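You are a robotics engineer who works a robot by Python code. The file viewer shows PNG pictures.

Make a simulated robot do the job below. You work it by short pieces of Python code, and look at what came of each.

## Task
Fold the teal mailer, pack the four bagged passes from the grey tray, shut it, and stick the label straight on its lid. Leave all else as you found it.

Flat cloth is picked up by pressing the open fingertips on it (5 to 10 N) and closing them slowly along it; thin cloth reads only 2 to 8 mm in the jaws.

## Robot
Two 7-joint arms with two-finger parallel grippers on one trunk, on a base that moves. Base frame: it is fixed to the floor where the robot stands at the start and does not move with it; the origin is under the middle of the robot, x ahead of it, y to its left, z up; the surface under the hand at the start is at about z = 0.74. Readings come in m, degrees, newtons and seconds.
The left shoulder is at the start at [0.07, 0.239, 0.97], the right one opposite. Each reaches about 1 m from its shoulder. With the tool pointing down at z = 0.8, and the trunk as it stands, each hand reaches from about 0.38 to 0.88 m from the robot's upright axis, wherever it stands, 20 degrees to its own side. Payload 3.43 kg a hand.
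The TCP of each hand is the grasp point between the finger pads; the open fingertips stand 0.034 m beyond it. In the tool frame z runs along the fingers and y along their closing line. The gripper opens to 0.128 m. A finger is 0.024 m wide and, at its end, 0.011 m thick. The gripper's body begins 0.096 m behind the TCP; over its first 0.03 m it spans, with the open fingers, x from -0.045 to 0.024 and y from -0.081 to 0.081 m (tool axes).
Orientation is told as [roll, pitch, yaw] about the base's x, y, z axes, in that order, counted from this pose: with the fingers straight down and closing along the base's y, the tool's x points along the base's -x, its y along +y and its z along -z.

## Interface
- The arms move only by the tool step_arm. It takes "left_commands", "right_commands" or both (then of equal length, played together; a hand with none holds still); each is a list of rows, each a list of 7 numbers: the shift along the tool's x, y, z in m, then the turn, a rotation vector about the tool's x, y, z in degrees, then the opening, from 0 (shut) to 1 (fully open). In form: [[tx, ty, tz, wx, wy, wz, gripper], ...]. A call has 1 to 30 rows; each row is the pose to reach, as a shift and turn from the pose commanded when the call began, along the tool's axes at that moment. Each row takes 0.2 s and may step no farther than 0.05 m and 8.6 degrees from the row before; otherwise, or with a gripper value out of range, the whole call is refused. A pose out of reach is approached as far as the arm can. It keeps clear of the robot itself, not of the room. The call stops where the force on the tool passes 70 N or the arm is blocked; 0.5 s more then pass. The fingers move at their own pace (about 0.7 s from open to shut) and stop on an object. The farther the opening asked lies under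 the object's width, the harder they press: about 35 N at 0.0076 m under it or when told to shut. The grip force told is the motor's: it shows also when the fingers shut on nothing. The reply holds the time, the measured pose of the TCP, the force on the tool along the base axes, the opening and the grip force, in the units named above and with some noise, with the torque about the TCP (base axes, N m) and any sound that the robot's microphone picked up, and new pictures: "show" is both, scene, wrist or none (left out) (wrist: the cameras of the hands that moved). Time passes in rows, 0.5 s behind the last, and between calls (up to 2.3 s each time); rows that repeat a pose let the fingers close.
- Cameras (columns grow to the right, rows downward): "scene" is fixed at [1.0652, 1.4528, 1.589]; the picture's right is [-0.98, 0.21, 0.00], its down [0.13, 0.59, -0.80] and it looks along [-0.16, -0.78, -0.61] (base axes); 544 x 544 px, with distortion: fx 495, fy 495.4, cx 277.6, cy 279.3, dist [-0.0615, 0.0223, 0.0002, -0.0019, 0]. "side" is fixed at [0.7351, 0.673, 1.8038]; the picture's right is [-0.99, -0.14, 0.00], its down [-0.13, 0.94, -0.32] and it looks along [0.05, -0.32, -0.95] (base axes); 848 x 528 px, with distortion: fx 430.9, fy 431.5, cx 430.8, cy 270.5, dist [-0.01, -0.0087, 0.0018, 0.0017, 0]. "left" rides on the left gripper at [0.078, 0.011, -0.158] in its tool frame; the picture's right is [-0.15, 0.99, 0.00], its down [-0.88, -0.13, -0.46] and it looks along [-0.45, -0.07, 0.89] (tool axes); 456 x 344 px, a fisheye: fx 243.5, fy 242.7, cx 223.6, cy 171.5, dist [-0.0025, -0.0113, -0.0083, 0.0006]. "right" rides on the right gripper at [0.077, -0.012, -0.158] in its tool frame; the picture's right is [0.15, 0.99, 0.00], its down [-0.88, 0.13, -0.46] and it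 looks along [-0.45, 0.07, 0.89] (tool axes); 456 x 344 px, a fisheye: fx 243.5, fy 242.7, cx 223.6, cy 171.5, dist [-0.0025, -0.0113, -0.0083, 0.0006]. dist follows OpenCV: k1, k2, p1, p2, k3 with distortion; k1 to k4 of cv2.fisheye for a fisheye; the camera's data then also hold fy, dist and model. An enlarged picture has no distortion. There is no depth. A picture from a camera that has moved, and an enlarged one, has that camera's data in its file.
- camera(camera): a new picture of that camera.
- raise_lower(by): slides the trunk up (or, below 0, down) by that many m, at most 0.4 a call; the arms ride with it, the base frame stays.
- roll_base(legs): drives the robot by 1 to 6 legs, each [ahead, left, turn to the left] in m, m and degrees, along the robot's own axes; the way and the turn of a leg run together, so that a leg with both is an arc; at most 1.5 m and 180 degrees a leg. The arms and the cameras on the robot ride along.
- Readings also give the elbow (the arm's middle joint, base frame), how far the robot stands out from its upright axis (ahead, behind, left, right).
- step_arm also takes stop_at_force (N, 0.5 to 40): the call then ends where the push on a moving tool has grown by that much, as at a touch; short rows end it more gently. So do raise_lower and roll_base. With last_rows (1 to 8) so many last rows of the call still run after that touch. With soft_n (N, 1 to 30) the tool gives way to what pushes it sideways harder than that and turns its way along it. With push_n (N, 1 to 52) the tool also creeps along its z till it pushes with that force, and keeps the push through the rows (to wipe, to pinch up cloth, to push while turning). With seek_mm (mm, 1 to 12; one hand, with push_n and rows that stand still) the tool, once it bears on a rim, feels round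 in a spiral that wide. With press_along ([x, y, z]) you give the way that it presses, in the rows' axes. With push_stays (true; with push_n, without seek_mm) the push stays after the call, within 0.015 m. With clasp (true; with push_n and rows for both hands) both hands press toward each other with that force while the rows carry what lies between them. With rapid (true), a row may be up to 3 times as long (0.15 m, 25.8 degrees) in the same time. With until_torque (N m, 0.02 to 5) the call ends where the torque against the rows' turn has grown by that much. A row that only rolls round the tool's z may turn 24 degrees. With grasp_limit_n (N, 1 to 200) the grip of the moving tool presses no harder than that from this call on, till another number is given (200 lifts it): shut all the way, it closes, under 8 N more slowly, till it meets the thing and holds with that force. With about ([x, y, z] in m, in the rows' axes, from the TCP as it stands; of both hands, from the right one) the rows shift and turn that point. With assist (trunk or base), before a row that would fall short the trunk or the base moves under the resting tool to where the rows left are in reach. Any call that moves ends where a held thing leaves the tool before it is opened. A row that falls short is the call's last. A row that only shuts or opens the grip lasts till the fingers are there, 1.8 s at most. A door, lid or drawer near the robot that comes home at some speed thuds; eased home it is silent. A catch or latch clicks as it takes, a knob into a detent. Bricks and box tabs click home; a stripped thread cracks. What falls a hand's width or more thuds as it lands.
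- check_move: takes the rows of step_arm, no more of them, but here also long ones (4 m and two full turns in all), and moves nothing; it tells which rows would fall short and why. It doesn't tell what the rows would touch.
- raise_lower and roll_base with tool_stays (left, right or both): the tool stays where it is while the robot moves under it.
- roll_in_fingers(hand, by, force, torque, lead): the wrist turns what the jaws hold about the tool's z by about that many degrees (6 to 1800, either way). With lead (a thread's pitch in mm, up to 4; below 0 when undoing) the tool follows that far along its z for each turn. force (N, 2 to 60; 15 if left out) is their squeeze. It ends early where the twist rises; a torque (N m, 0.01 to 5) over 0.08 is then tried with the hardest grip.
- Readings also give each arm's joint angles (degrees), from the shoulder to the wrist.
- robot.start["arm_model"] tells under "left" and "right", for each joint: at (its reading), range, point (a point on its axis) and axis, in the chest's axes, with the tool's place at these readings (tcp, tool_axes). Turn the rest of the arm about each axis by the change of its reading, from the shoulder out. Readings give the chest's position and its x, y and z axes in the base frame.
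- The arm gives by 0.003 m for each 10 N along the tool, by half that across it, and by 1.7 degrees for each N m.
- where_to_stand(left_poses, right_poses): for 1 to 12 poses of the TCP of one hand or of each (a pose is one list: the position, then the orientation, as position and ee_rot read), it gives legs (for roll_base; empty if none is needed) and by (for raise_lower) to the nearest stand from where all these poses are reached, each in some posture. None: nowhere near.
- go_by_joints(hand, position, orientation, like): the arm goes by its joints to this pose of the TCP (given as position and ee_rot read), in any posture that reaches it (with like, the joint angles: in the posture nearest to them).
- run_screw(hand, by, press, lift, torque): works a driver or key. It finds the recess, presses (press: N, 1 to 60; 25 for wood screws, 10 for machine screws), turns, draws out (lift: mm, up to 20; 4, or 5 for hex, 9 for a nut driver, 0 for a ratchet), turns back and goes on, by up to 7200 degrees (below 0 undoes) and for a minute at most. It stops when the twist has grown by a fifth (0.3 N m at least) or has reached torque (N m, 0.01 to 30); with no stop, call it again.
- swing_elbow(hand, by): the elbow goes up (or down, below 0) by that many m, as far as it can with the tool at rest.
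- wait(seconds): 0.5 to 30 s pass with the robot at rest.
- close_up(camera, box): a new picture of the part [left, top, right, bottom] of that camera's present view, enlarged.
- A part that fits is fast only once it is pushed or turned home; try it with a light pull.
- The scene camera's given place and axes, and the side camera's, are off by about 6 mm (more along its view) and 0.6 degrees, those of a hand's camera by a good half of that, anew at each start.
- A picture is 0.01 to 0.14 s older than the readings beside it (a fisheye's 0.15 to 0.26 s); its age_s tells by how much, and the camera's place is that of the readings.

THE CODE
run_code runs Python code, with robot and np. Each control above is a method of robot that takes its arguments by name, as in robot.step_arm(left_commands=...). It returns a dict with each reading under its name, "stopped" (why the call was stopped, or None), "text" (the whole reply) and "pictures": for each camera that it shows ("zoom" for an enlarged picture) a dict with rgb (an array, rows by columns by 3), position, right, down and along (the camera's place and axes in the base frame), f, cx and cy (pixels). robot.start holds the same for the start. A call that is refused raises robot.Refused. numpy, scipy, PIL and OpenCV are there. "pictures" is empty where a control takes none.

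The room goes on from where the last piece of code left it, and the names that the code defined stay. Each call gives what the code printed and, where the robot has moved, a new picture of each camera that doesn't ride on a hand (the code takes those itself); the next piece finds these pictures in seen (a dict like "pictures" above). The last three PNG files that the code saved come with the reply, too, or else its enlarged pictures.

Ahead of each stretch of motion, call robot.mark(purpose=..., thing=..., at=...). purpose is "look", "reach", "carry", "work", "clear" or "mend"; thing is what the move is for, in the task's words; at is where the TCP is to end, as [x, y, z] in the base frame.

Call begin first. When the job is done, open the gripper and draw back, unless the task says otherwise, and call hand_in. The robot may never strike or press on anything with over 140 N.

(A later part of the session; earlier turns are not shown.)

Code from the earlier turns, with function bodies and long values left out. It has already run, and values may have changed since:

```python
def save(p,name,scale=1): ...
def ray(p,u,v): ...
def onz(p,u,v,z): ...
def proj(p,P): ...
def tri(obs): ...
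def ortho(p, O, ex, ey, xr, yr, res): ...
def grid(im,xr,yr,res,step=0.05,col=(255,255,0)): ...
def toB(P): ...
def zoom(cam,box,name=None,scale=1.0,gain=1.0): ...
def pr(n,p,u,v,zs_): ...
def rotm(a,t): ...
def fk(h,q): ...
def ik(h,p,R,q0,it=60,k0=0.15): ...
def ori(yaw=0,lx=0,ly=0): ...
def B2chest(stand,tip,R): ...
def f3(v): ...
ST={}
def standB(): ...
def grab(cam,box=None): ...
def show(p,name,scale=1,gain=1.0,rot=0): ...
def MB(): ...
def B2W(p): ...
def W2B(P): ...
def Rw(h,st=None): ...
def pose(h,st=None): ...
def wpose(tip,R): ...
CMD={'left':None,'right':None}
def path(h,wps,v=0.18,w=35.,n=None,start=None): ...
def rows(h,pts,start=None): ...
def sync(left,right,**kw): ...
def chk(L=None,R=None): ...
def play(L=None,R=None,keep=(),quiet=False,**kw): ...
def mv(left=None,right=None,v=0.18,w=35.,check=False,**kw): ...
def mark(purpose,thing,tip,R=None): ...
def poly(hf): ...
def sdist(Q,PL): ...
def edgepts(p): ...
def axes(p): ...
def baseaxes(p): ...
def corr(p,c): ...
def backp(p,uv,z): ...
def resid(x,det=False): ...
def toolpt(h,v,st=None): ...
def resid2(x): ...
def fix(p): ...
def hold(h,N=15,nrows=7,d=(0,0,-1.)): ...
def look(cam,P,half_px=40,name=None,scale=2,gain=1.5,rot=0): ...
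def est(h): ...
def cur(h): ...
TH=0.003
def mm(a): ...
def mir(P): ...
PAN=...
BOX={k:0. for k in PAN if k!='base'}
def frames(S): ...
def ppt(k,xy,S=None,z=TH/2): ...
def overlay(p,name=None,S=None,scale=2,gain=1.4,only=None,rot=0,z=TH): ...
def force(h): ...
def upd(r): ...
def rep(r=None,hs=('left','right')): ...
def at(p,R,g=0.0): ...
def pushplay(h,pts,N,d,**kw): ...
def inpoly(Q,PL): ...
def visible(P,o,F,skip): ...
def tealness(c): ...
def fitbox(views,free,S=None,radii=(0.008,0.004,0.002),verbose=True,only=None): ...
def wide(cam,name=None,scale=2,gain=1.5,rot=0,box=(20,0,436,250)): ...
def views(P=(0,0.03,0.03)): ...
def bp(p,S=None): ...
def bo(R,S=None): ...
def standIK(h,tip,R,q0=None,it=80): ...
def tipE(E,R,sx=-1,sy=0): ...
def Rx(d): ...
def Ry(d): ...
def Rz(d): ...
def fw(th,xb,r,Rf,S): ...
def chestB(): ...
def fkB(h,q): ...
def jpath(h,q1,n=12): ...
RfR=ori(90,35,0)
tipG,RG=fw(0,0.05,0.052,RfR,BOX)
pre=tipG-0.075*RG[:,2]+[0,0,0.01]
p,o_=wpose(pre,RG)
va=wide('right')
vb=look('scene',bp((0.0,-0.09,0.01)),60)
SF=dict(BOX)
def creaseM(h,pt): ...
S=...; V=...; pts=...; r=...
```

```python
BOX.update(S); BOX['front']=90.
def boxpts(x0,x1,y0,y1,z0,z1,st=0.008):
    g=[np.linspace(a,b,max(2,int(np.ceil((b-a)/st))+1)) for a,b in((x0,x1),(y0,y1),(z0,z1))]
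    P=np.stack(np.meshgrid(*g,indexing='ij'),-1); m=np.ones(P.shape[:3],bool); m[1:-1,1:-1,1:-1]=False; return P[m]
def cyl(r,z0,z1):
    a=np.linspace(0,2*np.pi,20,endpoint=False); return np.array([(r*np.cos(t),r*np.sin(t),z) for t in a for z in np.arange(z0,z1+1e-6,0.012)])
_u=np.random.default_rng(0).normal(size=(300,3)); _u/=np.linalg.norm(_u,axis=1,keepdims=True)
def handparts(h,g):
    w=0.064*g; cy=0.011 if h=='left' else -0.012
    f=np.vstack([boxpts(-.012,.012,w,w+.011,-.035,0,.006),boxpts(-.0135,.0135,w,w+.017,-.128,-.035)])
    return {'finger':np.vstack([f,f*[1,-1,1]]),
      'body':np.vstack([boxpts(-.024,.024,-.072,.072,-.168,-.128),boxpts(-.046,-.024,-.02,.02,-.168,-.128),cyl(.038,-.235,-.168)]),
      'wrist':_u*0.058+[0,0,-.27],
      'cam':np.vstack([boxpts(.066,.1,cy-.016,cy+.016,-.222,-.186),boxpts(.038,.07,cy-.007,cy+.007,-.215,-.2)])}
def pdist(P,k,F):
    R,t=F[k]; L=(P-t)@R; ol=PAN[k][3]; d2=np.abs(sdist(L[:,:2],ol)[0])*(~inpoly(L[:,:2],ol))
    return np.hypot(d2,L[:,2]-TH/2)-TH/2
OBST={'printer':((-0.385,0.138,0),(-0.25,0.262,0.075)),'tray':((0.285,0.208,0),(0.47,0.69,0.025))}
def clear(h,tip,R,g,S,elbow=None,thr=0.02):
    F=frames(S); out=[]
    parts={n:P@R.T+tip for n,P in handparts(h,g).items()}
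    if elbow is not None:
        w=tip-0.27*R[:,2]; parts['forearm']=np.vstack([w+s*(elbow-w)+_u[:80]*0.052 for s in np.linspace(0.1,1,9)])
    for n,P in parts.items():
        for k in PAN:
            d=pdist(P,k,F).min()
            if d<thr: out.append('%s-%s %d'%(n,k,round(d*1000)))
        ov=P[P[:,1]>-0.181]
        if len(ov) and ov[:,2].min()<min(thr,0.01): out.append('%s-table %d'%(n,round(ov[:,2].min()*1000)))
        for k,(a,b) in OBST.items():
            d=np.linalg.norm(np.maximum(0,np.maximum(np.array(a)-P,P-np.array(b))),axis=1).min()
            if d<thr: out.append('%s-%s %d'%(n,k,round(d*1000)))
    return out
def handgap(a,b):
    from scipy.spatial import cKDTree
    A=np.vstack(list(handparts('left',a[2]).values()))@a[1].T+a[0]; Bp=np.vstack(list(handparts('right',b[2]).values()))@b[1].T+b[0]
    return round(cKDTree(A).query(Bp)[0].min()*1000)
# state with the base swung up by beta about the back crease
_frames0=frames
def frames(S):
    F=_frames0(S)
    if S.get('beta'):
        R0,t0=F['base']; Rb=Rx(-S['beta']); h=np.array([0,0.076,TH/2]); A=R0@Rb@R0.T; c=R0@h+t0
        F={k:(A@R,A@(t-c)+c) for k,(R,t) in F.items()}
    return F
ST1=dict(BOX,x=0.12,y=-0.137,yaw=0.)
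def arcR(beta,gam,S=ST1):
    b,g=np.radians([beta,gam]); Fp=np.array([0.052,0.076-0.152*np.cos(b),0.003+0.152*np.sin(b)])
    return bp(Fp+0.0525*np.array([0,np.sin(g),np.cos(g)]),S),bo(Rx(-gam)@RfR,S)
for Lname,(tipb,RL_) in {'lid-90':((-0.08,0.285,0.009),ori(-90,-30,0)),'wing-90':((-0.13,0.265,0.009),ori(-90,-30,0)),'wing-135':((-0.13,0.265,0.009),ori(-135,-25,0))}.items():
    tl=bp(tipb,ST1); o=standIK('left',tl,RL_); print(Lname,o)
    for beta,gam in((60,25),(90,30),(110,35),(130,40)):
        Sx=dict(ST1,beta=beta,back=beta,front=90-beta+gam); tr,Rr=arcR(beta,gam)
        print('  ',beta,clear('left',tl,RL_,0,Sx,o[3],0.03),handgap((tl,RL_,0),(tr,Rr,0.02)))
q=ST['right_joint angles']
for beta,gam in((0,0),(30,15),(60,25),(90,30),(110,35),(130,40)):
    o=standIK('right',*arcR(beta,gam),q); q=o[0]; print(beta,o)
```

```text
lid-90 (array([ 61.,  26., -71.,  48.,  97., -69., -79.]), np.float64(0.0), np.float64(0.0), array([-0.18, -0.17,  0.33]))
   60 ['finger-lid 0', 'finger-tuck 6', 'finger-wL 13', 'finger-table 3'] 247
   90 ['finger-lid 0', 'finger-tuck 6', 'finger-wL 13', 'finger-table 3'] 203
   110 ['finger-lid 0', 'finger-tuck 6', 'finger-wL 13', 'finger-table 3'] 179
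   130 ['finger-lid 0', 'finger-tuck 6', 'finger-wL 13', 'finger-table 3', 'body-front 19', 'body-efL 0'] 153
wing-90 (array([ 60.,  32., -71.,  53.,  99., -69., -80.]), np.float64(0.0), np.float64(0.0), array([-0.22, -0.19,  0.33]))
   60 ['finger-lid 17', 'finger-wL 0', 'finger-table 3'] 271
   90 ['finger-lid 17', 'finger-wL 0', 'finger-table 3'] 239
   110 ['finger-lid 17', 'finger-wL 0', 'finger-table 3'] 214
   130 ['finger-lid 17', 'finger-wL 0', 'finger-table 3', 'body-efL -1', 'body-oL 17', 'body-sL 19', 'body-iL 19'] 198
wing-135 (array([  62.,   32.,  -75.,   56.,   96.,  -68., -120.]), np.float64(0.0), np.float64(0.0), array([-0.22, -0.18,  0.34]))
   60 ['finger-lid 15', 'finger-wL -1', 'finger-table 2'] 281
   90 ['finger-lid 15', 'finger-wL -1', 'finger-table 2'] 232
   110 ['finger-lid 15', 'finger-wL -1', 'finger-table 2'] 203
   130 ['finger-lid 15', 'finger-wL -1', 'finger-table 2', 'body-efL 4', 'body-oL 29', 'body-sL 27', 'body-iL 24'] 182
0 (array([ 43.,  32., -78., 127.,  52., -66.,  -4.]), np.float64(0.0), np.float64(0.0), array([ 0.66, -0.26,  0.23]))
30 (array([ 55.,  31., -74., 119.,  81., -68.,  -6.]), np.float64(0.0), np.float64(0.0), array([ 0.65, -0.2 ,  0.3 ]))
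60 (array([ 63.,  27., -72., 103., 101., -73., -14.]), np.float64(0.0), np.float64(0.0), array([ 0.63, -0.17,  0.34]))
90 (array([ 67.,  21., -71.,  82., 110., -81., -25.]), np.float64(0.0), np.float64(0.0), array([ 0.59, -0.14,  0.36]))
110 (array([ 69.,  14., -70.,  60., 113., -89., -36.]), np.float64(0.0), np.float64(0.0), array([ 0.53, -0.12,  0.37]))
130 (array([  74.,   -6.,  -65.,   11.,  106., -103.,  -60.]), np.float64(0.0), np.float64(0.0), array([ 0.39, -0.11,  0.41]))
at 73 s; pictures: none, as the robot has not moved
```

```python
ST1=dict(BOX,x=0.16,y=-0.165,yaw=0.)
RLh=ori(-130,-28,0); 
def lowest(R,g=0.):
    w=0.064*g+0.011; return min((R@np.array([sx*.012,sy*w,0]))[2] for sx in(-1,1) for sy in(-1,1))
tl=bp((-0.08,0.285,0.003-lowest(RLh)-0.0005),ST1); o=standIK('left',tl,RLh); print(tl,o)
q=ST['right_joint angles']
BG=[(0,0),(8,4),(20,10),(40,18),(60,25),(90,33),(110,38),(128,42)]
for beta,gam in BG:
    Sx=dict(ST1,beta=beta,back=beta,front=90-beta+gam); tr,Rr=arcR(beta,gam,ST1); oo=standIK('right',tr,Rr,q); q=oo[0]
    print(beta,clear('left',tl,RLh,0,Sx,o[3],0.03),handgap((tl,RLh,0),(tr,Rr,0.02)),clear('right',tr,Rr,0.025,Sx,oo[3],0.02),oo)
# the pinch in box axes as it is now
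pr_,Rr_=pose('right'); Rb,tb=frames(BOX)['base']; print(Rb.T@(pr_-tb))
lw=[((0.02,0.16,0.06),ori(-65,-14,-12),0.0),(tl+[0,0,0.03],RLh,0.0)]
rw=[(pr_+[0,0,0.0003],None,0.0,0.02),(arcR(0,0,ST1)[0]+[0,0,0.0005],arcR(0,0,ST1)[1],0.0,0.08)]
a,b=sync(lw,rw,v=0.15,w=40)
a2=path('left',[(tl,RLh,0.0)],v=0.06,start=a[-1][:2])
c=path('right',[(*arcR(be,ga,ST1),0.0) for be,ga in BG[1:]],v=0.12,start=b[-1][:2])
r=chk(a+a2+[a2[-1]]*len(c),b+[b[-1]]*len(a2)+c)
```

```text
[0.08   0.12   0.0101] (array([  62.,   28.,  -77.,   61.,   95.,  -64., -107.]), np.float64(0.0), np.float64(0.0), array([-0.19, -0.17,  0.33]))
0 ['finger-lid -1', 'finger-tuck 6', 'finger-wL 10', 'finger-table 2'] 335 ['finger-front 0'] (array([ 40.,  38., -77., 133.,  50., -65.,  -4.]), np.float64(0.0), np.float64(0.0), array([ 0.7 , -0.29,  0.24]))
8 ['finger-lid 0', 'finger-tuck 6', 'finger-wL 10', 'finger-table 2'] 328 ['finger-front 0'] (array([ 44.,  38., -76., 132.,  58., -66.,  -3.]), np.float64(0.0), np.float64(0.0), array([ 0.7 , -0.27,  0.25]))
20 ['finger-lid -1', 'finger-tuck 6', 'finger-wL 10', 'finger-table 2'] 316 ['finger-front 0'] (array([ 49.,  38., -75., 129.,  70., -66.,  -4.]), np.float64(0.0), np.float64(0.0), array([ 0.7 , -0.24,  0.28]))
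40 ['finger-lid -1', 'finger-tuck 6', 'finger-wL 10', 'finger-table 2'] 294 ['finger-front 0'] (array([ 57.,  36., -74., 122.,  88., -68.,  -7.]), np.float64(0.0), np.float64(0.0), array([ 0.69, -0.21,  0.32]))
60 ['finger-lid -1', 'finger-tuck 6', 'finger-wL 10', 'finger-table 2'] 265 ['finger-front -1'] (array([ 62.,  34., -72., 110., 101., -72., -14.]), np.float64(0.0), np.float64(0.0), array([ 0.67, -0.19,  0.34]))
90 ['finger-lid -1', 'finger-tuck 6', 'finger-wL 10', 'finger-table 2'] 212 ['finger-front -1'] (array([ 66.,  27., -71.,  87., 113., -82., -24.]), np.float64(0.0), np.float64(0.0), array([ 0.63, -0.15,  0.36]))
110 ['finger-lid -1', 'finger-tuck 6', 'finger-wL 10', 'finger-table 2'] 174 ['finger-front -1'] (array([ 68.,  20., -71.,  67., 116., -90., -33.]), np.float64(0.0), np.float64(0.0), array([ 0.58, -0.13,  0.36]))
128 ['finger-lid -1', 'finger-tuck 6', 'finger-wL 10', 'finger-table 2', 'body-efL 16'] 150 ['finger-front -1'] (array([ 69.,  10., -70.,  42., 116., -98., -45.]), np.float64(0.0), np.float64(0.0), array([ 0.51, -0.12,  0.37]))
[ 0.0514 -0.0761  0.0556]
check: every row is in reach
at 73 s; pictures: scene, side
```

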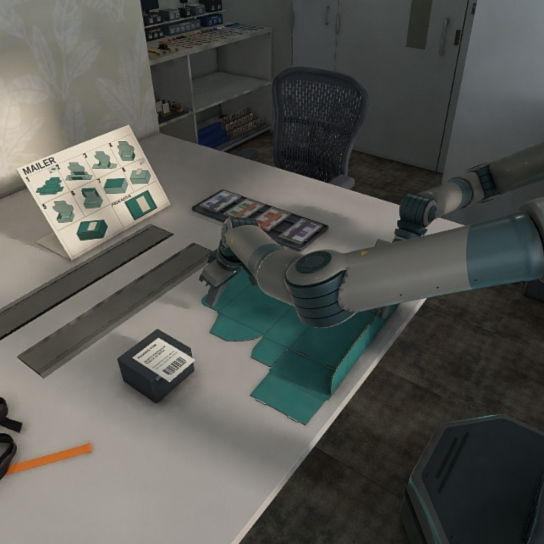

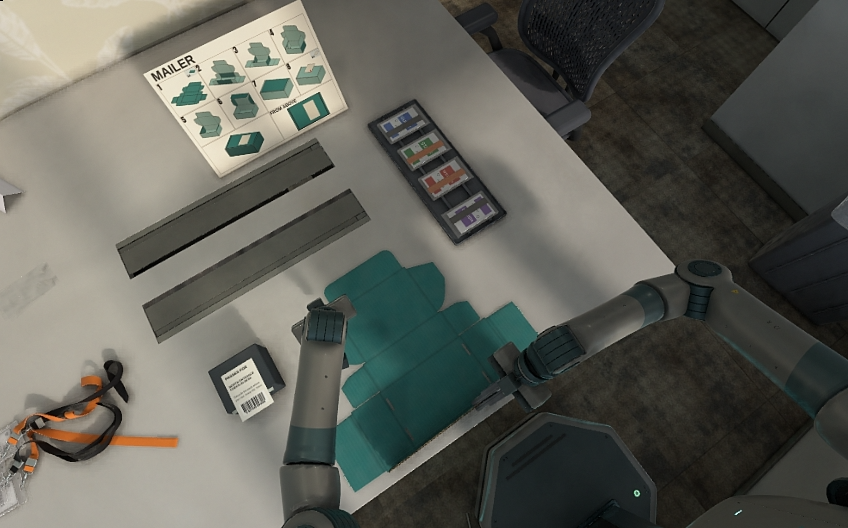

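```python
mark('carry','teal mailer',*arcR(0,0,ST1))
r=play(a,b,keep=['right'])
BOX.update(ST1)
V=views(bp((0,0.05,0.02))); S=fitbox(V,['x','y','yaw','front'],radii=(0.012,0.006,0.002)); overlay(V[0],'a.png',S,scale=1.4)
```

```text
t 77.3 stopped: None
  L tip [ 80.1 120.8  39. ] z [ 0.473 -0.    -0.881] y [0.569 0.764 0.305] F [-0.4  0.3 -0.3] M [-0.02 -0.02 -0.03] w 0.0001 27.3 q [  66   31  -81   66   98  -64 -103] elb [-0.21 -0.17  0.35]
  R tip [ 212.4 -241.5   56.2] z [-0.568  0.003 -0.823] y [ 0.005 -1.    -0.007] F [-0.   0.3  1.5] M [0.17 0.28 0.01] w 0.0024 35.2 q [ 39  38 -77 134  49 -66  -3] elb [ 0.7  -0.29  0.24]
fit {'x': '161.4(0.1)', 'y': '-163.1(0.1)', 'yaw': '0.6(0.0)', 'front': '88.6(0.1)'} n 1283 med 1.22
at 77 s; pictures: scene, side, a.png
```

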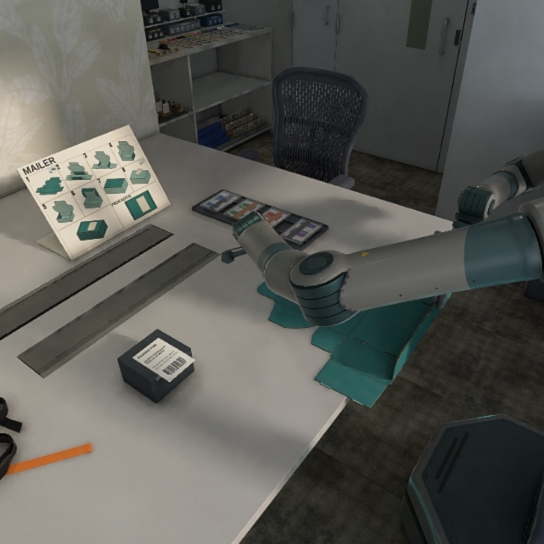

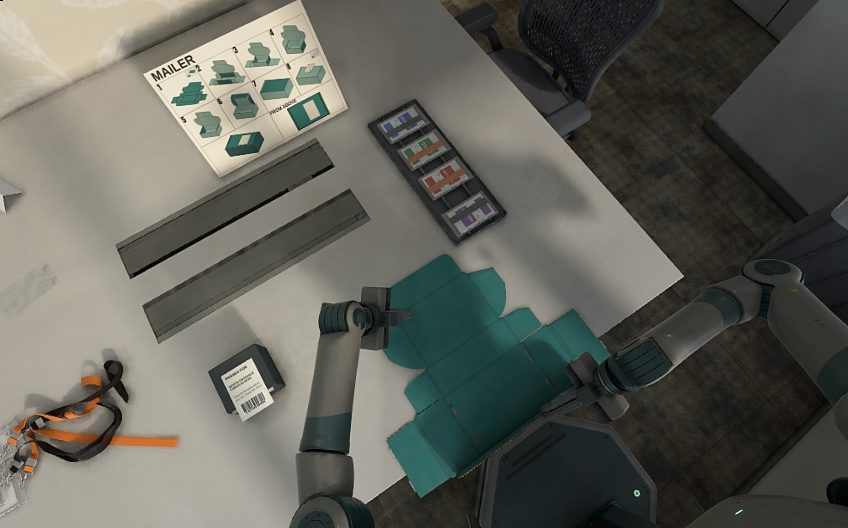

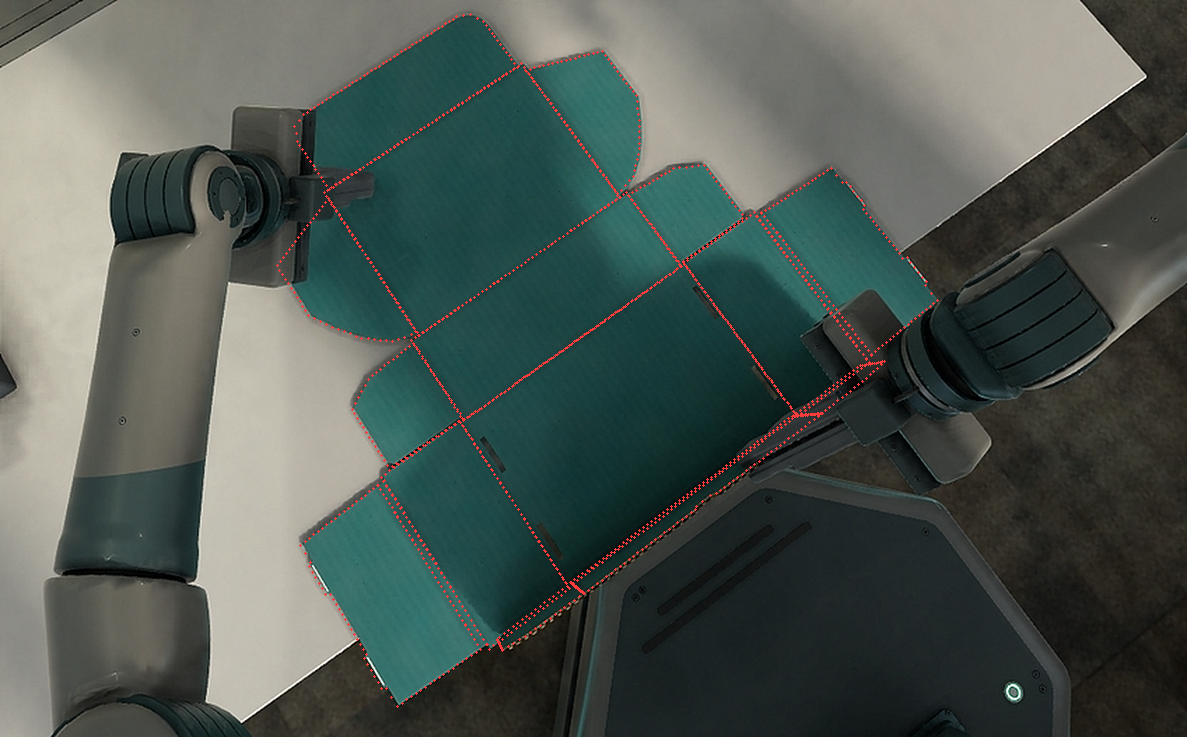

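```python
mark('work','teal mailer',*arcR(128,42,ST1))
r=mv(left=[(tl,RLh,0.0)],v=0.06,keep=['left'])
def arcpts(b0,b1,step=6.5):
    be=np.linspace(b0,b1,int(np.ceil(abs(b1-b0)/step))+1)[1:]
    return [(*arcR(x,np.interp(x,*zip(*BG)),ST1),0.0) for x in be]
pts=arcpts(0,40); r=play(R=pts+[pts[-1]]*2,keep=['right']); rep(hs=['left'])
Sx=dict(BOX,beta=40,back=40,front=68)
V=views(bp((0,0.05,0.02))); S=fitbox(V,['x','y','yaw','front','beta','back','lid'],Sx,radii=(0.012,0.006,0.002)); overlay(V[2],'a.png',S); overlay(V[3],'b.png',S)
```

```text
t 78.4 stopped: None
  L tip [ 78.5 119.5  10.1] z [ 0.47  -0.    -0.883] y [0.568 0.765 0.302] F [ 0.1  0.7 -0.3] M [ 0.05  0.01 -0.02] w 0.0001 27.2 q [  64   30  -82   64   98  -62 -106] elb [-0.2  -0.17  0.34]
t 80.3 stopped: None
  R tip [ 214.1 -191.4  149.6] z [-0.569 -0.264 -0.779] y [ 0.012 -0.95   0.313] F [ 1.  -3.2  0.9] M [-0.18  0.02  0.37] w 0.0024 35.0 q [ 53  36 -69 123  86 -72  -7] elb [ 0.68 -0.22  0.3 ]
  L tip [ 78.5 121.1  12.5] z [ 0.469  0.005 -0.883] y [0.568 0.764 0.306] F [-0.8  2.8  2.2] M [0.12 0.01 0.02] w 0.0001 27.1 q [  64   30  -82   64   98  -61 -105] elb [-0.21 -0.17  0.35]
fit {'x': '163.3(0.2)', 'y': '-167.7(0.2)', 'yaw': '0.8(0.0)', 'front': '71.0(0.2)', 'beta': '38.6(0.1)', 'back': '42.3(0.6)', 'lid': '-4.3(1.0)'} n 737 med 1.01
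at 80 s; pictures: scene, side, a.png, b.png
```

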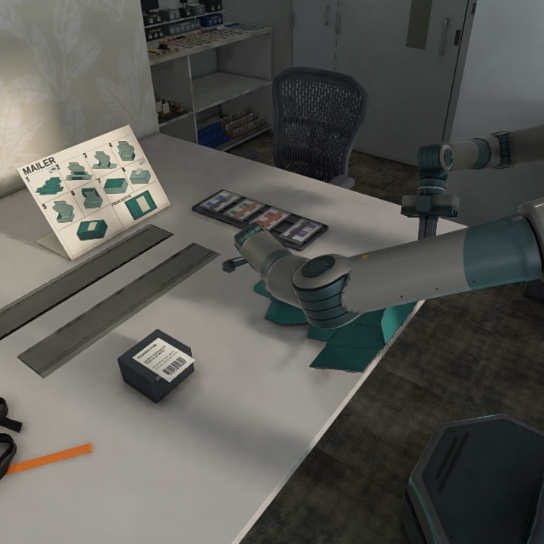

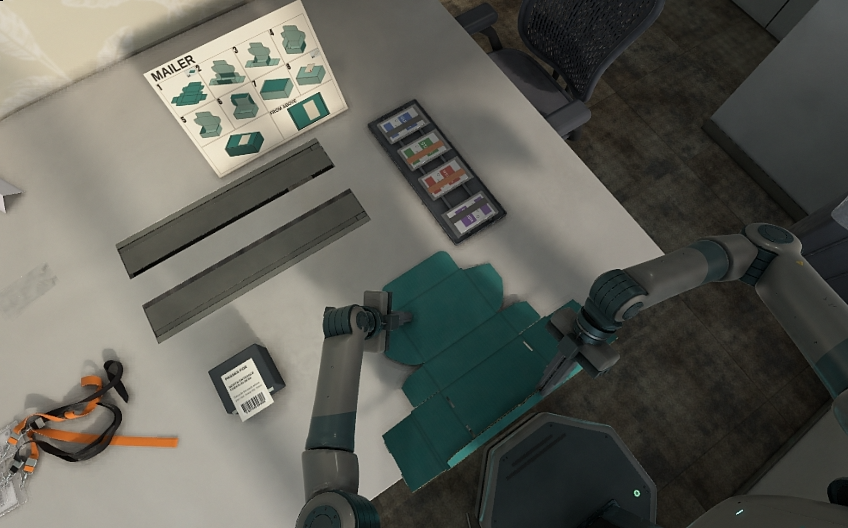

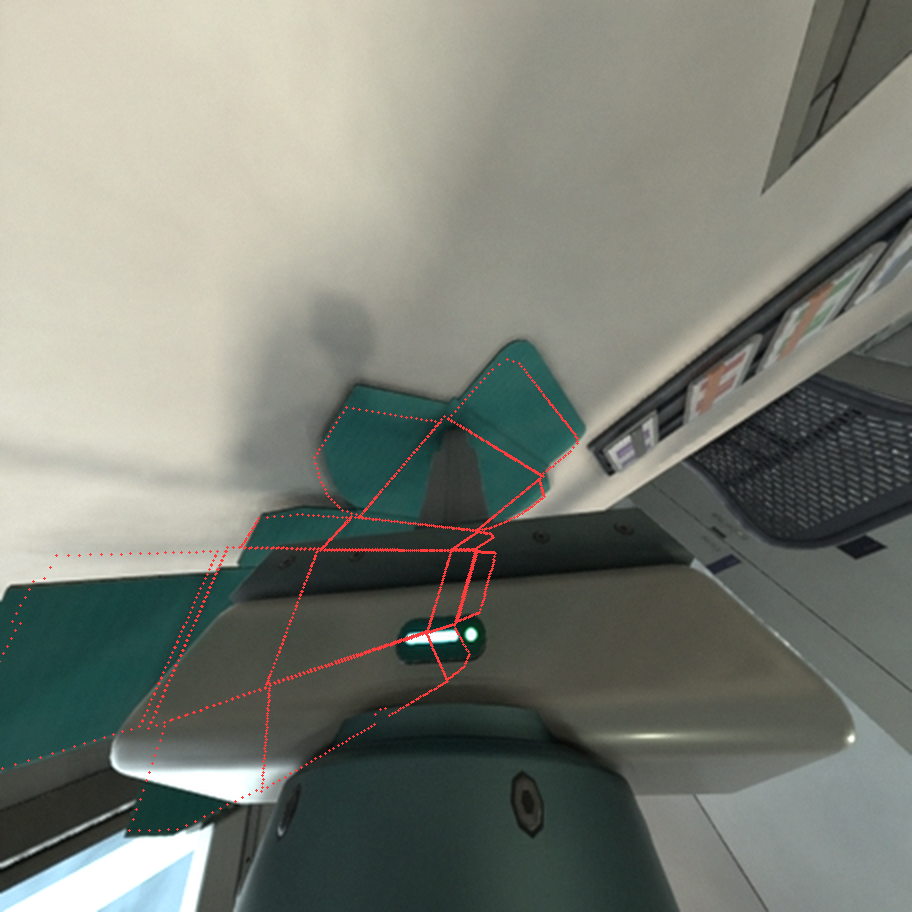

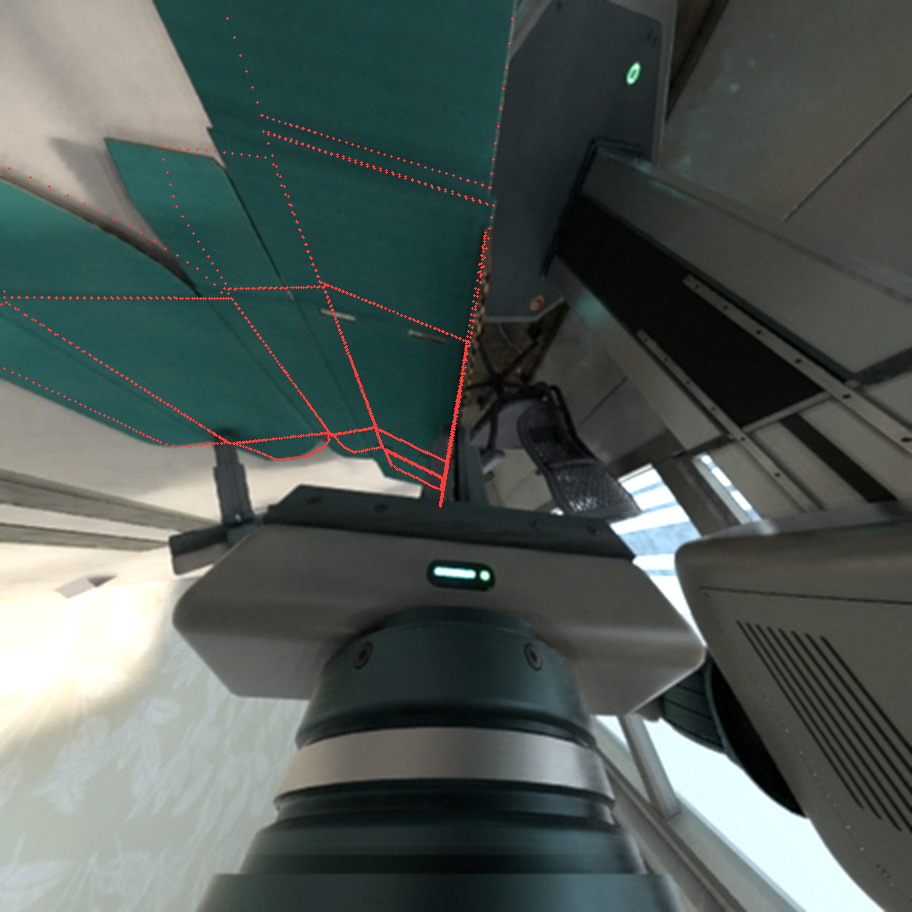

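```python
_frames1=frames
def frames(S):
    F=_frames1(S)
    if S.get('roll'):
        A=Ry(S['roll']); c=np.array([S['x'],S['y'],0.]); F={k:(A@R,A@(t-c)+c) for k,(R,t) in F.items()}
    return F
Sx=dict(BOX,beta=32,back=25,front=76,lid=5,z=0.015,roll=0.)
S=fitbox(V,['x','y','z','roll','yaw','front','beta','back','lid'],Sx,radii=(0.02,0.012,0.006,0.003,0.002)); overlay(V[2],'a.png',S); overlay(V[3],'b.png',S)
vb=look('scene',bp((-0.1,0.1,0.03)),70); overlay(vb,'c.png',S,scale=1.7)
```

```text
fit {'x': '163.2(0.1)', 'y': '-147.4(0.1)', 'z': '33.2(0.3)', 'roll': '-0.2(0.1)', 'yaw': '0.9(0.0)', 'front': '85.3(0.2)', 'beta': '24.1(0.1)', 'back': '5.7(0.4)', 'lid': '17.1(0.4)'} n 1255 med 0.78
at 80 s; pictures: a.png, b.png, c.png
```

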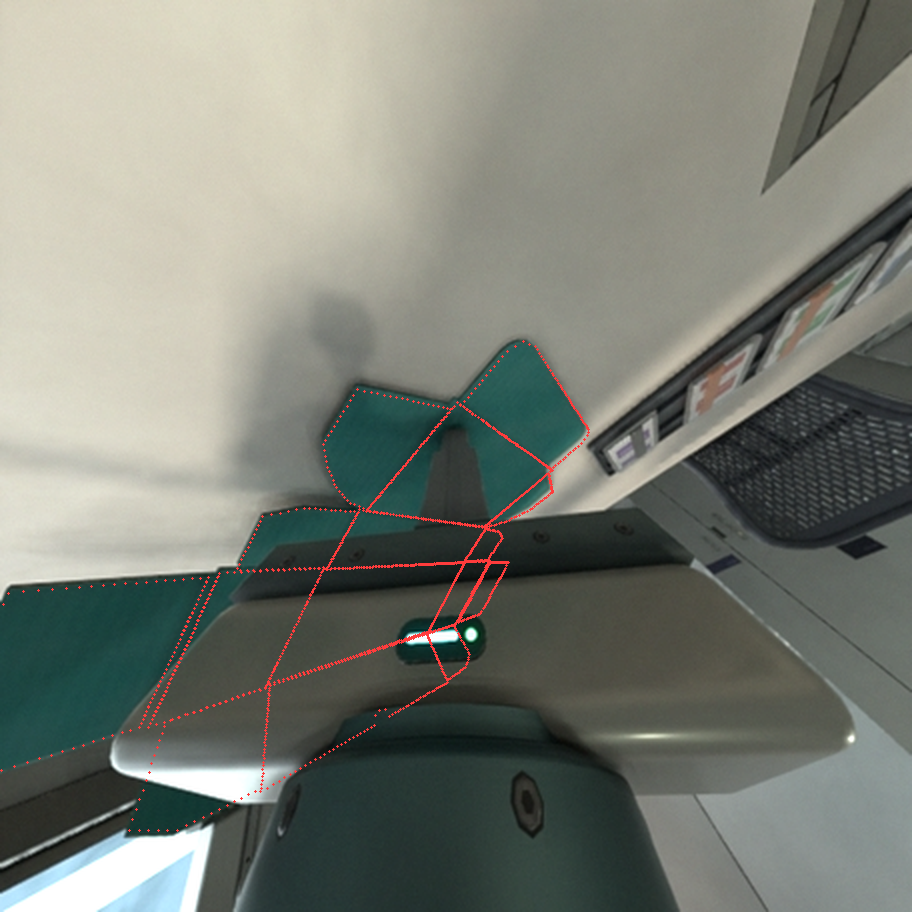

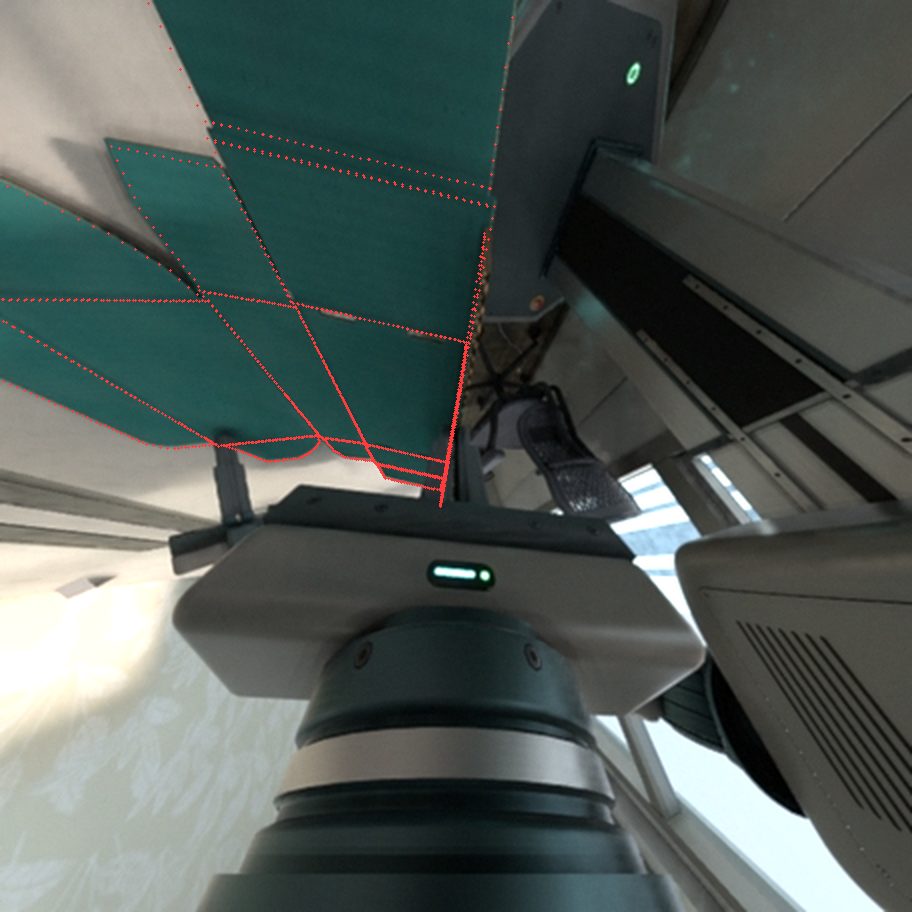

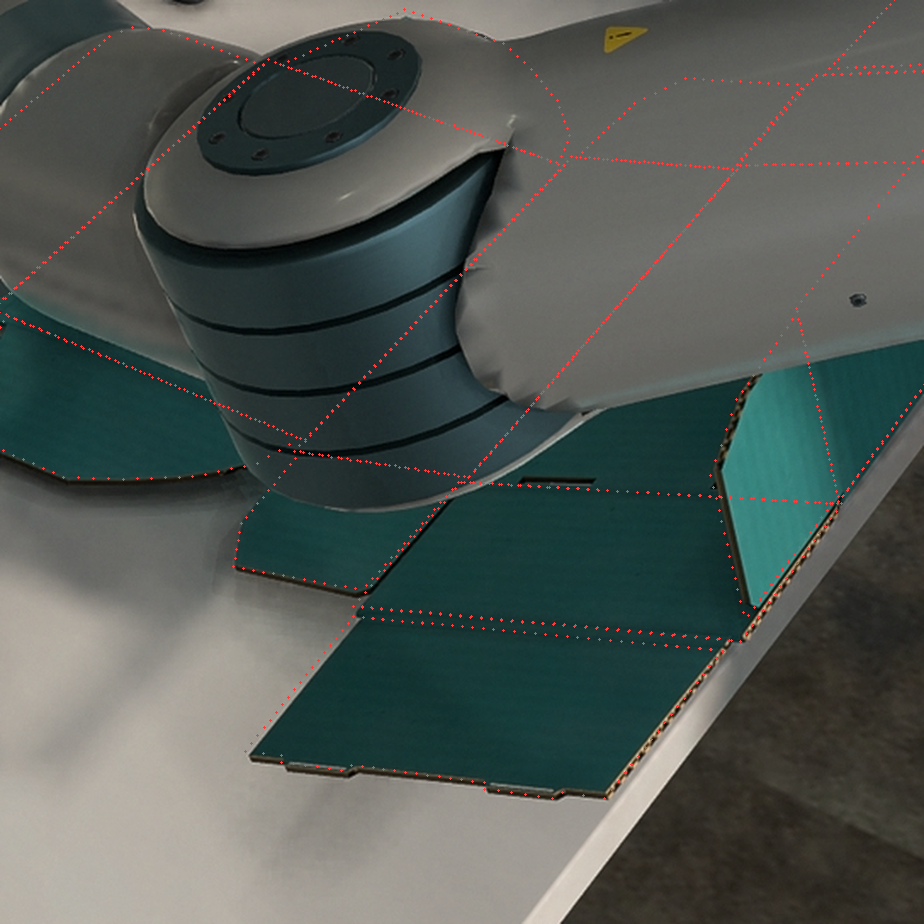

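```python
SNOW=dict(S)
def lean(yaw,dirdeg,ang):
    d=np.radians(dirdeg); return ori(yaw,ang*np.cos(d),ang*np.sin(d))
def mind(h,tip,R,g,S,elbow,pans):
    F=frames(S); P=np.vstack([p[::3] for p in handparts(h,g).values()])@R.T+tip
    w=tip-0.27*R[:,2]; P=np.vstack([P]+[w+s*(elbow-w)+_u[:60]*0.052 for s in np.linspace(0.1,0.8,6)])
    return min(pdist(P,k,F).min() for k in pans),P[:,2].min()
def lowpt(R):
    c=[R@np.array([sx*.012,sy*.011,0]) for sx in(-1,1) for sy in(-1,1)]; z=min(p[2] for p in c); return np.mean([p for p in c if p[2]<z+0.0015],0)
res=[]
for yaw in(-135,-150,-165,-180):
  for dd in(180+yaw+90,):
    for dd2 in {dd,135,120}:
      for ang in(35,45,52):
        R=lean(yaw,dd2,ang); tip=bp((-0.095,0.076+0.047,0.003),ST1)-lowpt(R); o=standIK('left',tip,R,it=40)
        if o[1]>0.002 or o[2]>1: continue
        cs=[mind('left',tip,R,0,dict(ST1,beta=be,back=be,front=90-be+np.interp(be,*zip(*BG))),o[3],['base','front','efL','oL','iL'])[0] for be in(105,115,125)]
        print(yaw,dd2,ang,np.round(np.array(cs)*1000),o[0],o[3])
```

```text
-135 120 35 [-1. -1. -1.] [ 63.  30. -87.  71. 105. -86. -99.] [-0.21 -0.18  0.34]
-135 120 45 [16.  0. -1.] [  62.   26.  -85.   57.  112.  -94. -108.] [-0.18 -0.17  0.33]
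-135 120 52 [18.  8. -1.] [  61.   22.  -84.   45.  115. -101. -114.] [-0.15 -0.16  0.32]
-135 135 35 [-1. -1. -1.] [  60.   34.  -83.   76.  104.  -79. -101.] [-0.23 -0.2   0.33]
-135 135 45 [ 9. -1. -1.] [  58.   31.  -79.   64.  112.  -86. -110.] [-0.21 -0.2   0.31]
-135 135 52 [20. -1. -1.] [  57.   28.  -77.   54.  116.  -92. -117.] [-0.19 -0.19  0.3 ]
-150 120 35 [13. -1. -1.] [  63.   29.  -86.   70.  104.  -86. -114.] [-0.2  -0.17  0.34]
-150 120 45 [22. 10. -1.] [  61.   25.  -84.   55.  111.  -95. -123.] [-0.17 -0.17  0.32]
-150 120 52 [23. 14.  1.] [  61.   20.  -82.   42.  114. -102. -130.] [-0.13 -0.16  0.31]
-150 135 35 [ 6. -1. -1.] [  60.   33.  -82.   75.  104.  -80. -116.] [-0.23 -0.19  0.33]
-150 135 45 [23.  3. -1.] [  58.   30.  -78.   63.  111.  -87. -125.] [-0.21 -0.19  0.31]
-150 135 52 [27. 14. -1.] [  56.   27.  -75.   54.  115.  -93. -131.] [-0.19 -0.19  0.3 ]
-165 120 35 [18. -1. -1.] [  63.   28.  -85.   69.  104.  -87. -128.] [-0.19 -0.17  0.33]
-165 120 45 [23. 17. -1.] [  61.   24.  -82.   55.  110.  -95. -138.] [-0.16 -0.17  0.32]
-165 120 52 [20. 13.  6.] [  60.   19.  -81.   42.  112. -102. -145.] [-0.13 -0.16  0.31]
-165 105 35 [20. -1. -1.] [  65.   24.  -90.   65.  103.  -92. -126.] [-0.17 -0.16  0.34]
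-165 105 45 [19. 11. -1.] [  64.   18.  -89.   48.  108. -101. -136.] [-0.12 -0.15  0.33]
-165 105 52 [4. 7. 5.] [  63.   11.  -88.   30.  108. -109. -146.] [-0.07 -0.14  0.32]
-165 135 35 [ 7. -1. -1.] [  59.   34.  -81.   76.  103.  -80. -130.] [-0.23 -0.2   0.33]
-165 135 45 [23.  3. -1.] [  57.   31.  -76.   64.  110.  -87. -139.] [-0.21 -0.2   0.31]
-165 135 52 [24. 16. -0.] [  55.   28.  -73.   55.  114.  -93. -145.] [-0.19 -0.19  0.3 ]
-180 120 35 [16. -1. -1.] [  62.   29.  -84.   70.  103.  -87. -143.] [-0.2  -0.18  0.33]
-180 120 45 [22. 14. -1.] [  60.   24.  -81.   56.  108.  -96. -152.] [-0.17 -0.17  0.32]
-180 120 52 [22. 12.  2.] [  60.   20.  -79.   43.  111. -103. -159.] [-0.13 -0.16  0.31]
-180 90 35 [20.  1. -1.] [  68.   20.  -94.   62.  100.  -96. -138.] [-0.14 -0.14  0.35]
-180 90 45 [16.  8. -0.] [  66.   12.  -94.   43.  104. -106. -148.] [-0.08 -0.13  0.34]
-180 90 52 [ 3. 10. -0.] [  64.    1.  -93.   16.  100. -115. -163.] [ 0.01 -0.14  0.32]
-180 135 35 [ 4. -1. -1.] [  59.   34.  -79.   77.  102.  -81. -145.] [-0.23 -0.2   0.32]
-180 135 45 [21. -1. -1.] [  56.   31.  -74.   65.  109.  -88. -154.] [-0.21 -0.2   0.3 ]
-180 135 52 [22. 14. -1.] [  54.   28.  -71.   56.  112.  -94. -160.] [-0.19 -0.2   0.29]
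at 80 s; pictures: none, as the robot has not moved
```

```python
RLb=lean(-155,120,42); tlb=bp((-0.092,0.076+0.046,0.003),ST1)-lowpt(RLb)
mark('mend','teal mailer',tlb,RLb)
CMD['left']=None
pl,Rl=pose('left')
b=arcpts(40,0,5)
a=path('left',[(pl+[0,0,0.035],Rl,0.0),(tlb+[0,0.03,0.05],RLb,0.0),(tlb+[0,0,0.02],RLb,0.0),(tlb+[0,0,0.003],RLb,0.0,0.05)],v=0.13,w=30)
print(len(a),len(b))
r=chk(a,b+[b[-1]]*(len(a)-len(b)))
if 'every row' in r['text']:
    r=play(a,b,keep=['right'])
    r=hold('left',21,7)
    V=views(bp((0,0.05,0.02))); S=fitbox(V,['x','y','yaw','front','back','lid'],dict(BOX),radii=(0.012,0.006,0.002)); overlay(V[0],'a.png',S,scale=1.4); overlay(V[3],'b.png',S)
```

```text
12 8
check: every row is in reach
t 83.2 stopped: None
  L tip [ 72.9 -52.2  13.8] z [ 0.333 -0.583 -0.741] y [0.895 0.442 0.054] F [-0.4 -0.9  0.2] M [-0.04 -0.02  0.02] w 0.0001 27.2 q [  63   28  -85   64  110  -91 -123] elb [-0.19 -0.17  0.33]
  R tip [ 211.1 -242.6   55.8] z [-0.569  0.007 -0.822] y [-0.002 -1.    -0.007] F [ 1.  -1.3  2.4] M [ 0.05 -0.21 -0.05] w 0.0024 34.8 q [ 39  38 -77 134  48 -66  -3] elb [ 0.7  -0.29  0.23]
t 84.7 stopped: None
  L tip [ 73.3 -51.4  10. ] z [ 0.334 -0.59  -0.735] y [0.896 0.44  0.054] F [-1.8 -1.9 16.3] M [-0.35 -0.06 -0.01] w 0.0001 27.7 q [  62   27  -85   61  110  -92 -124] elb [-0.18 -0.17  0.32]
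  R tip [ 210.9 -242.8   56.5] z [-0.574  0.009 -0.819] y [-0.002 -1.    -0.01 ] F [-0.1  0.2  4. ] M [0.14 0.6  0.05] w 0.0024 34.7 q [ 39  38 -77 134  48 -66  -3] elb [ 0.7  -0.29  0.23]
fit {'x': '160.7(0.1)', 'y': '-165.6(0.1)', 'yaw': '0.0(0.0)', 'front': '88.7(0.1)', 'back': '-1.7(0.2)', 'lid': '2.8(0.3)'} n 1519 med 1.28
at 85 s; pictures: scene, side, a.png, b.png
```

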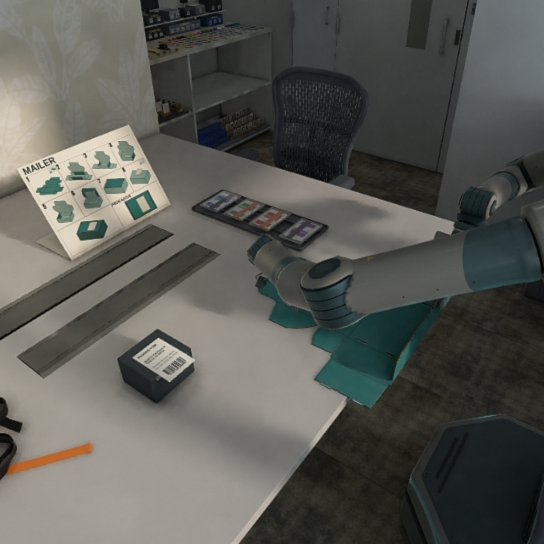

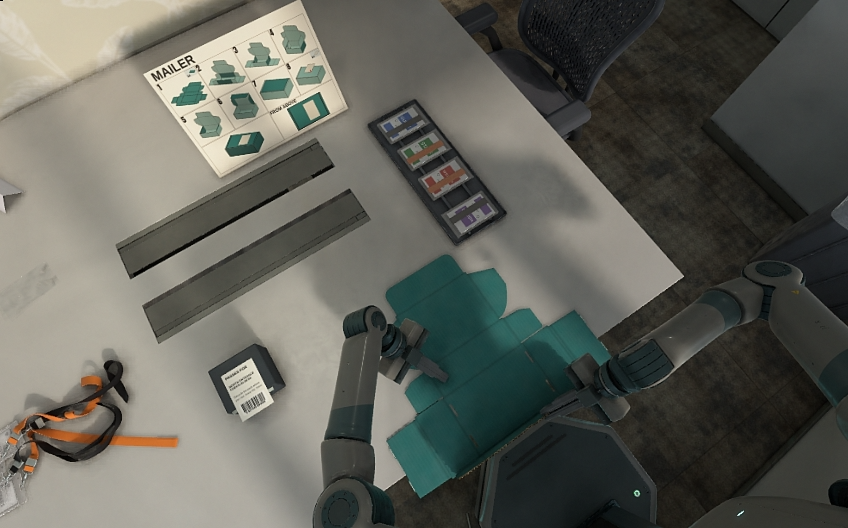

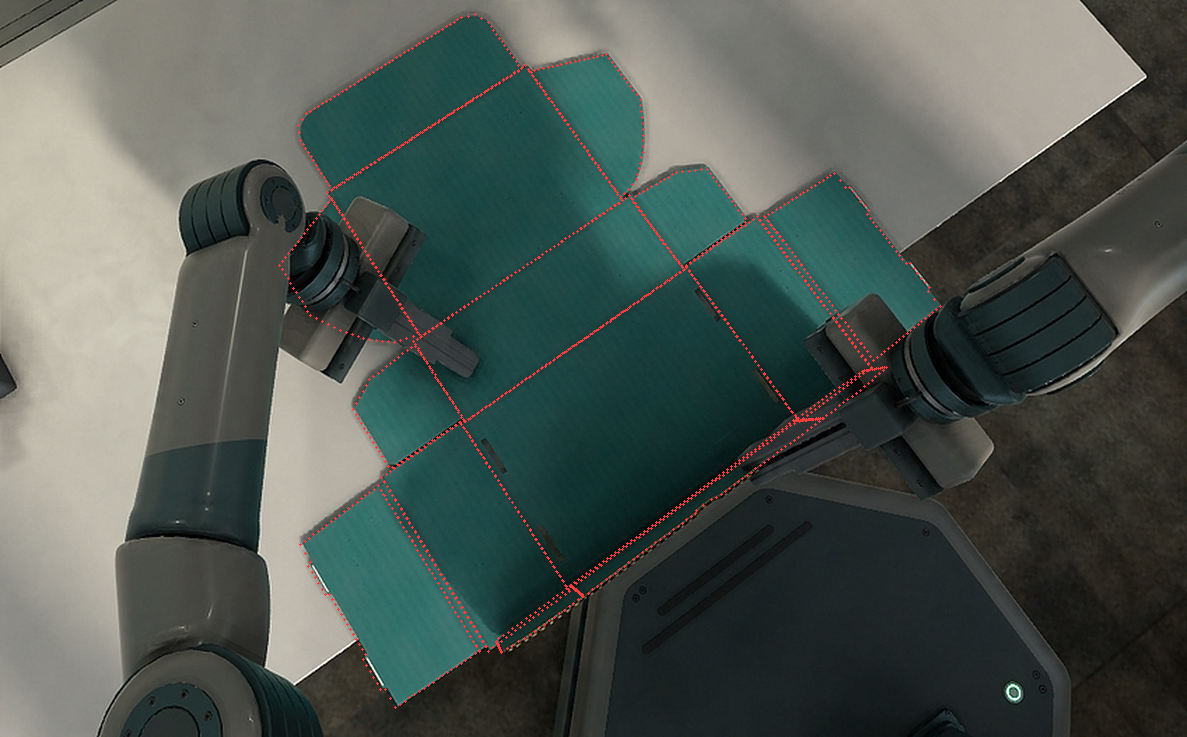

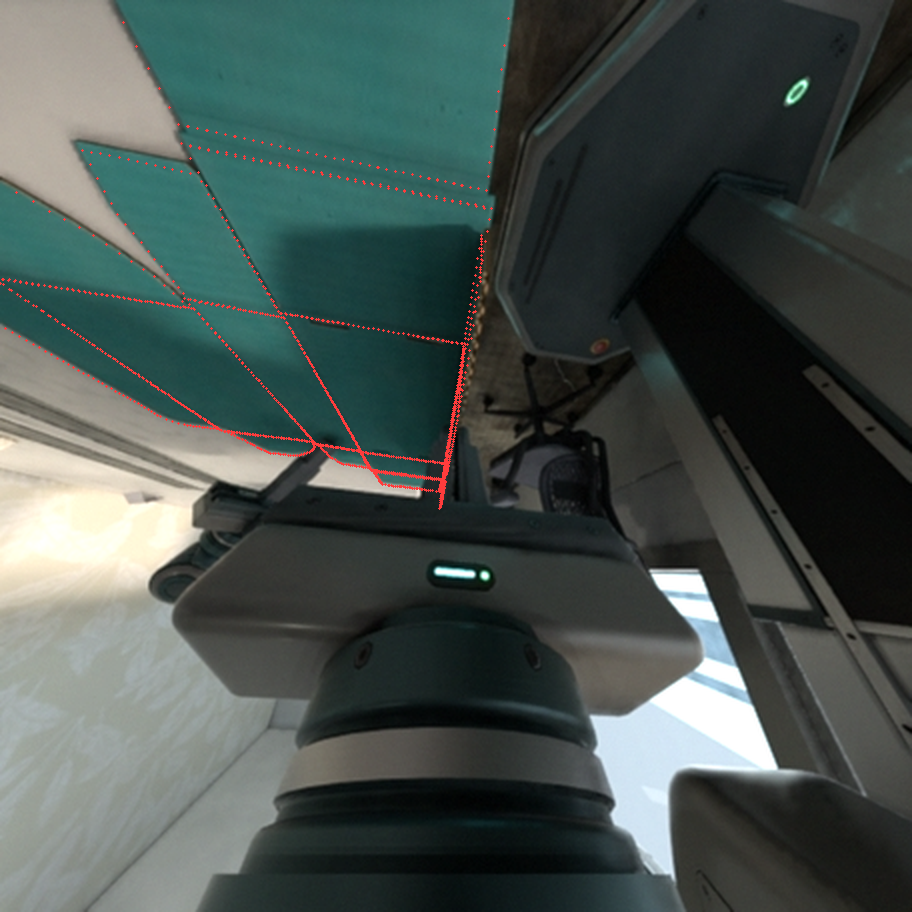

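```python
mark('work','teal mailer',*arcR(108,37,ST1))
pts=arcpts(0,45,6); r=play(R=pts+[pts[-1]]*2,keep=['right']); rep(hs=['left'])
Sx=dict(BOX,x=0.161,y=-0.165,beta=44,back=42,front=66,lid=2,z=0.002,roll=0.)
V=views(bp((0,0.05,0.02))); S=fitbox(V,['x','y','z','roll','yaw','front','beta','back','lid'],Sx,radii=(0.02,0.012,0.006,0.002)); overlay(V[0],'a.png',S,scale=1.4); overlay(V[3],'b.png',S)
```

```text
t 86.8 stopped: None
  R tip [ 212.7 -180.6  159.6] z [-0.569 -0.278 -0.774] y [ 0.005 -0.942  0.335] F [ 1.1 -0.4 -1.8] M [ 0.03 -0.03  0.21] w 0.0024 35.1 q [ 55  35 -68 121  89 -72  -8] elb [ 0.68 -0.21  0.3 ]
  L tip [ 73.5 -51.2  10.3] z [ 0.334 -0.59  -0.735] y [0.896 0.44  0.054] F [-1.2 -2.7 20.2] M [-0.34 -0.08 -0.07] w 0.0001 27.6 q [  62   27  -85   62  110  -92 -124] elb [-0.18 -0.17  0.33]
fit {'x': '161.7(0.1)', 'y': '-164.8(0.1)', 'z': '2.0(0.3)', 'roll': '0.3(0.0)', 'yaw': '0.2(0.0)', 'front': '67.3(0.2)', 'beta': '42.8(0.1)', 'back': '39.1(0.3)', 'lid': '6.1(0.4)'} n 1213 med 0.79
at 87 s; pictures: scene, side, a.png, b.png
```

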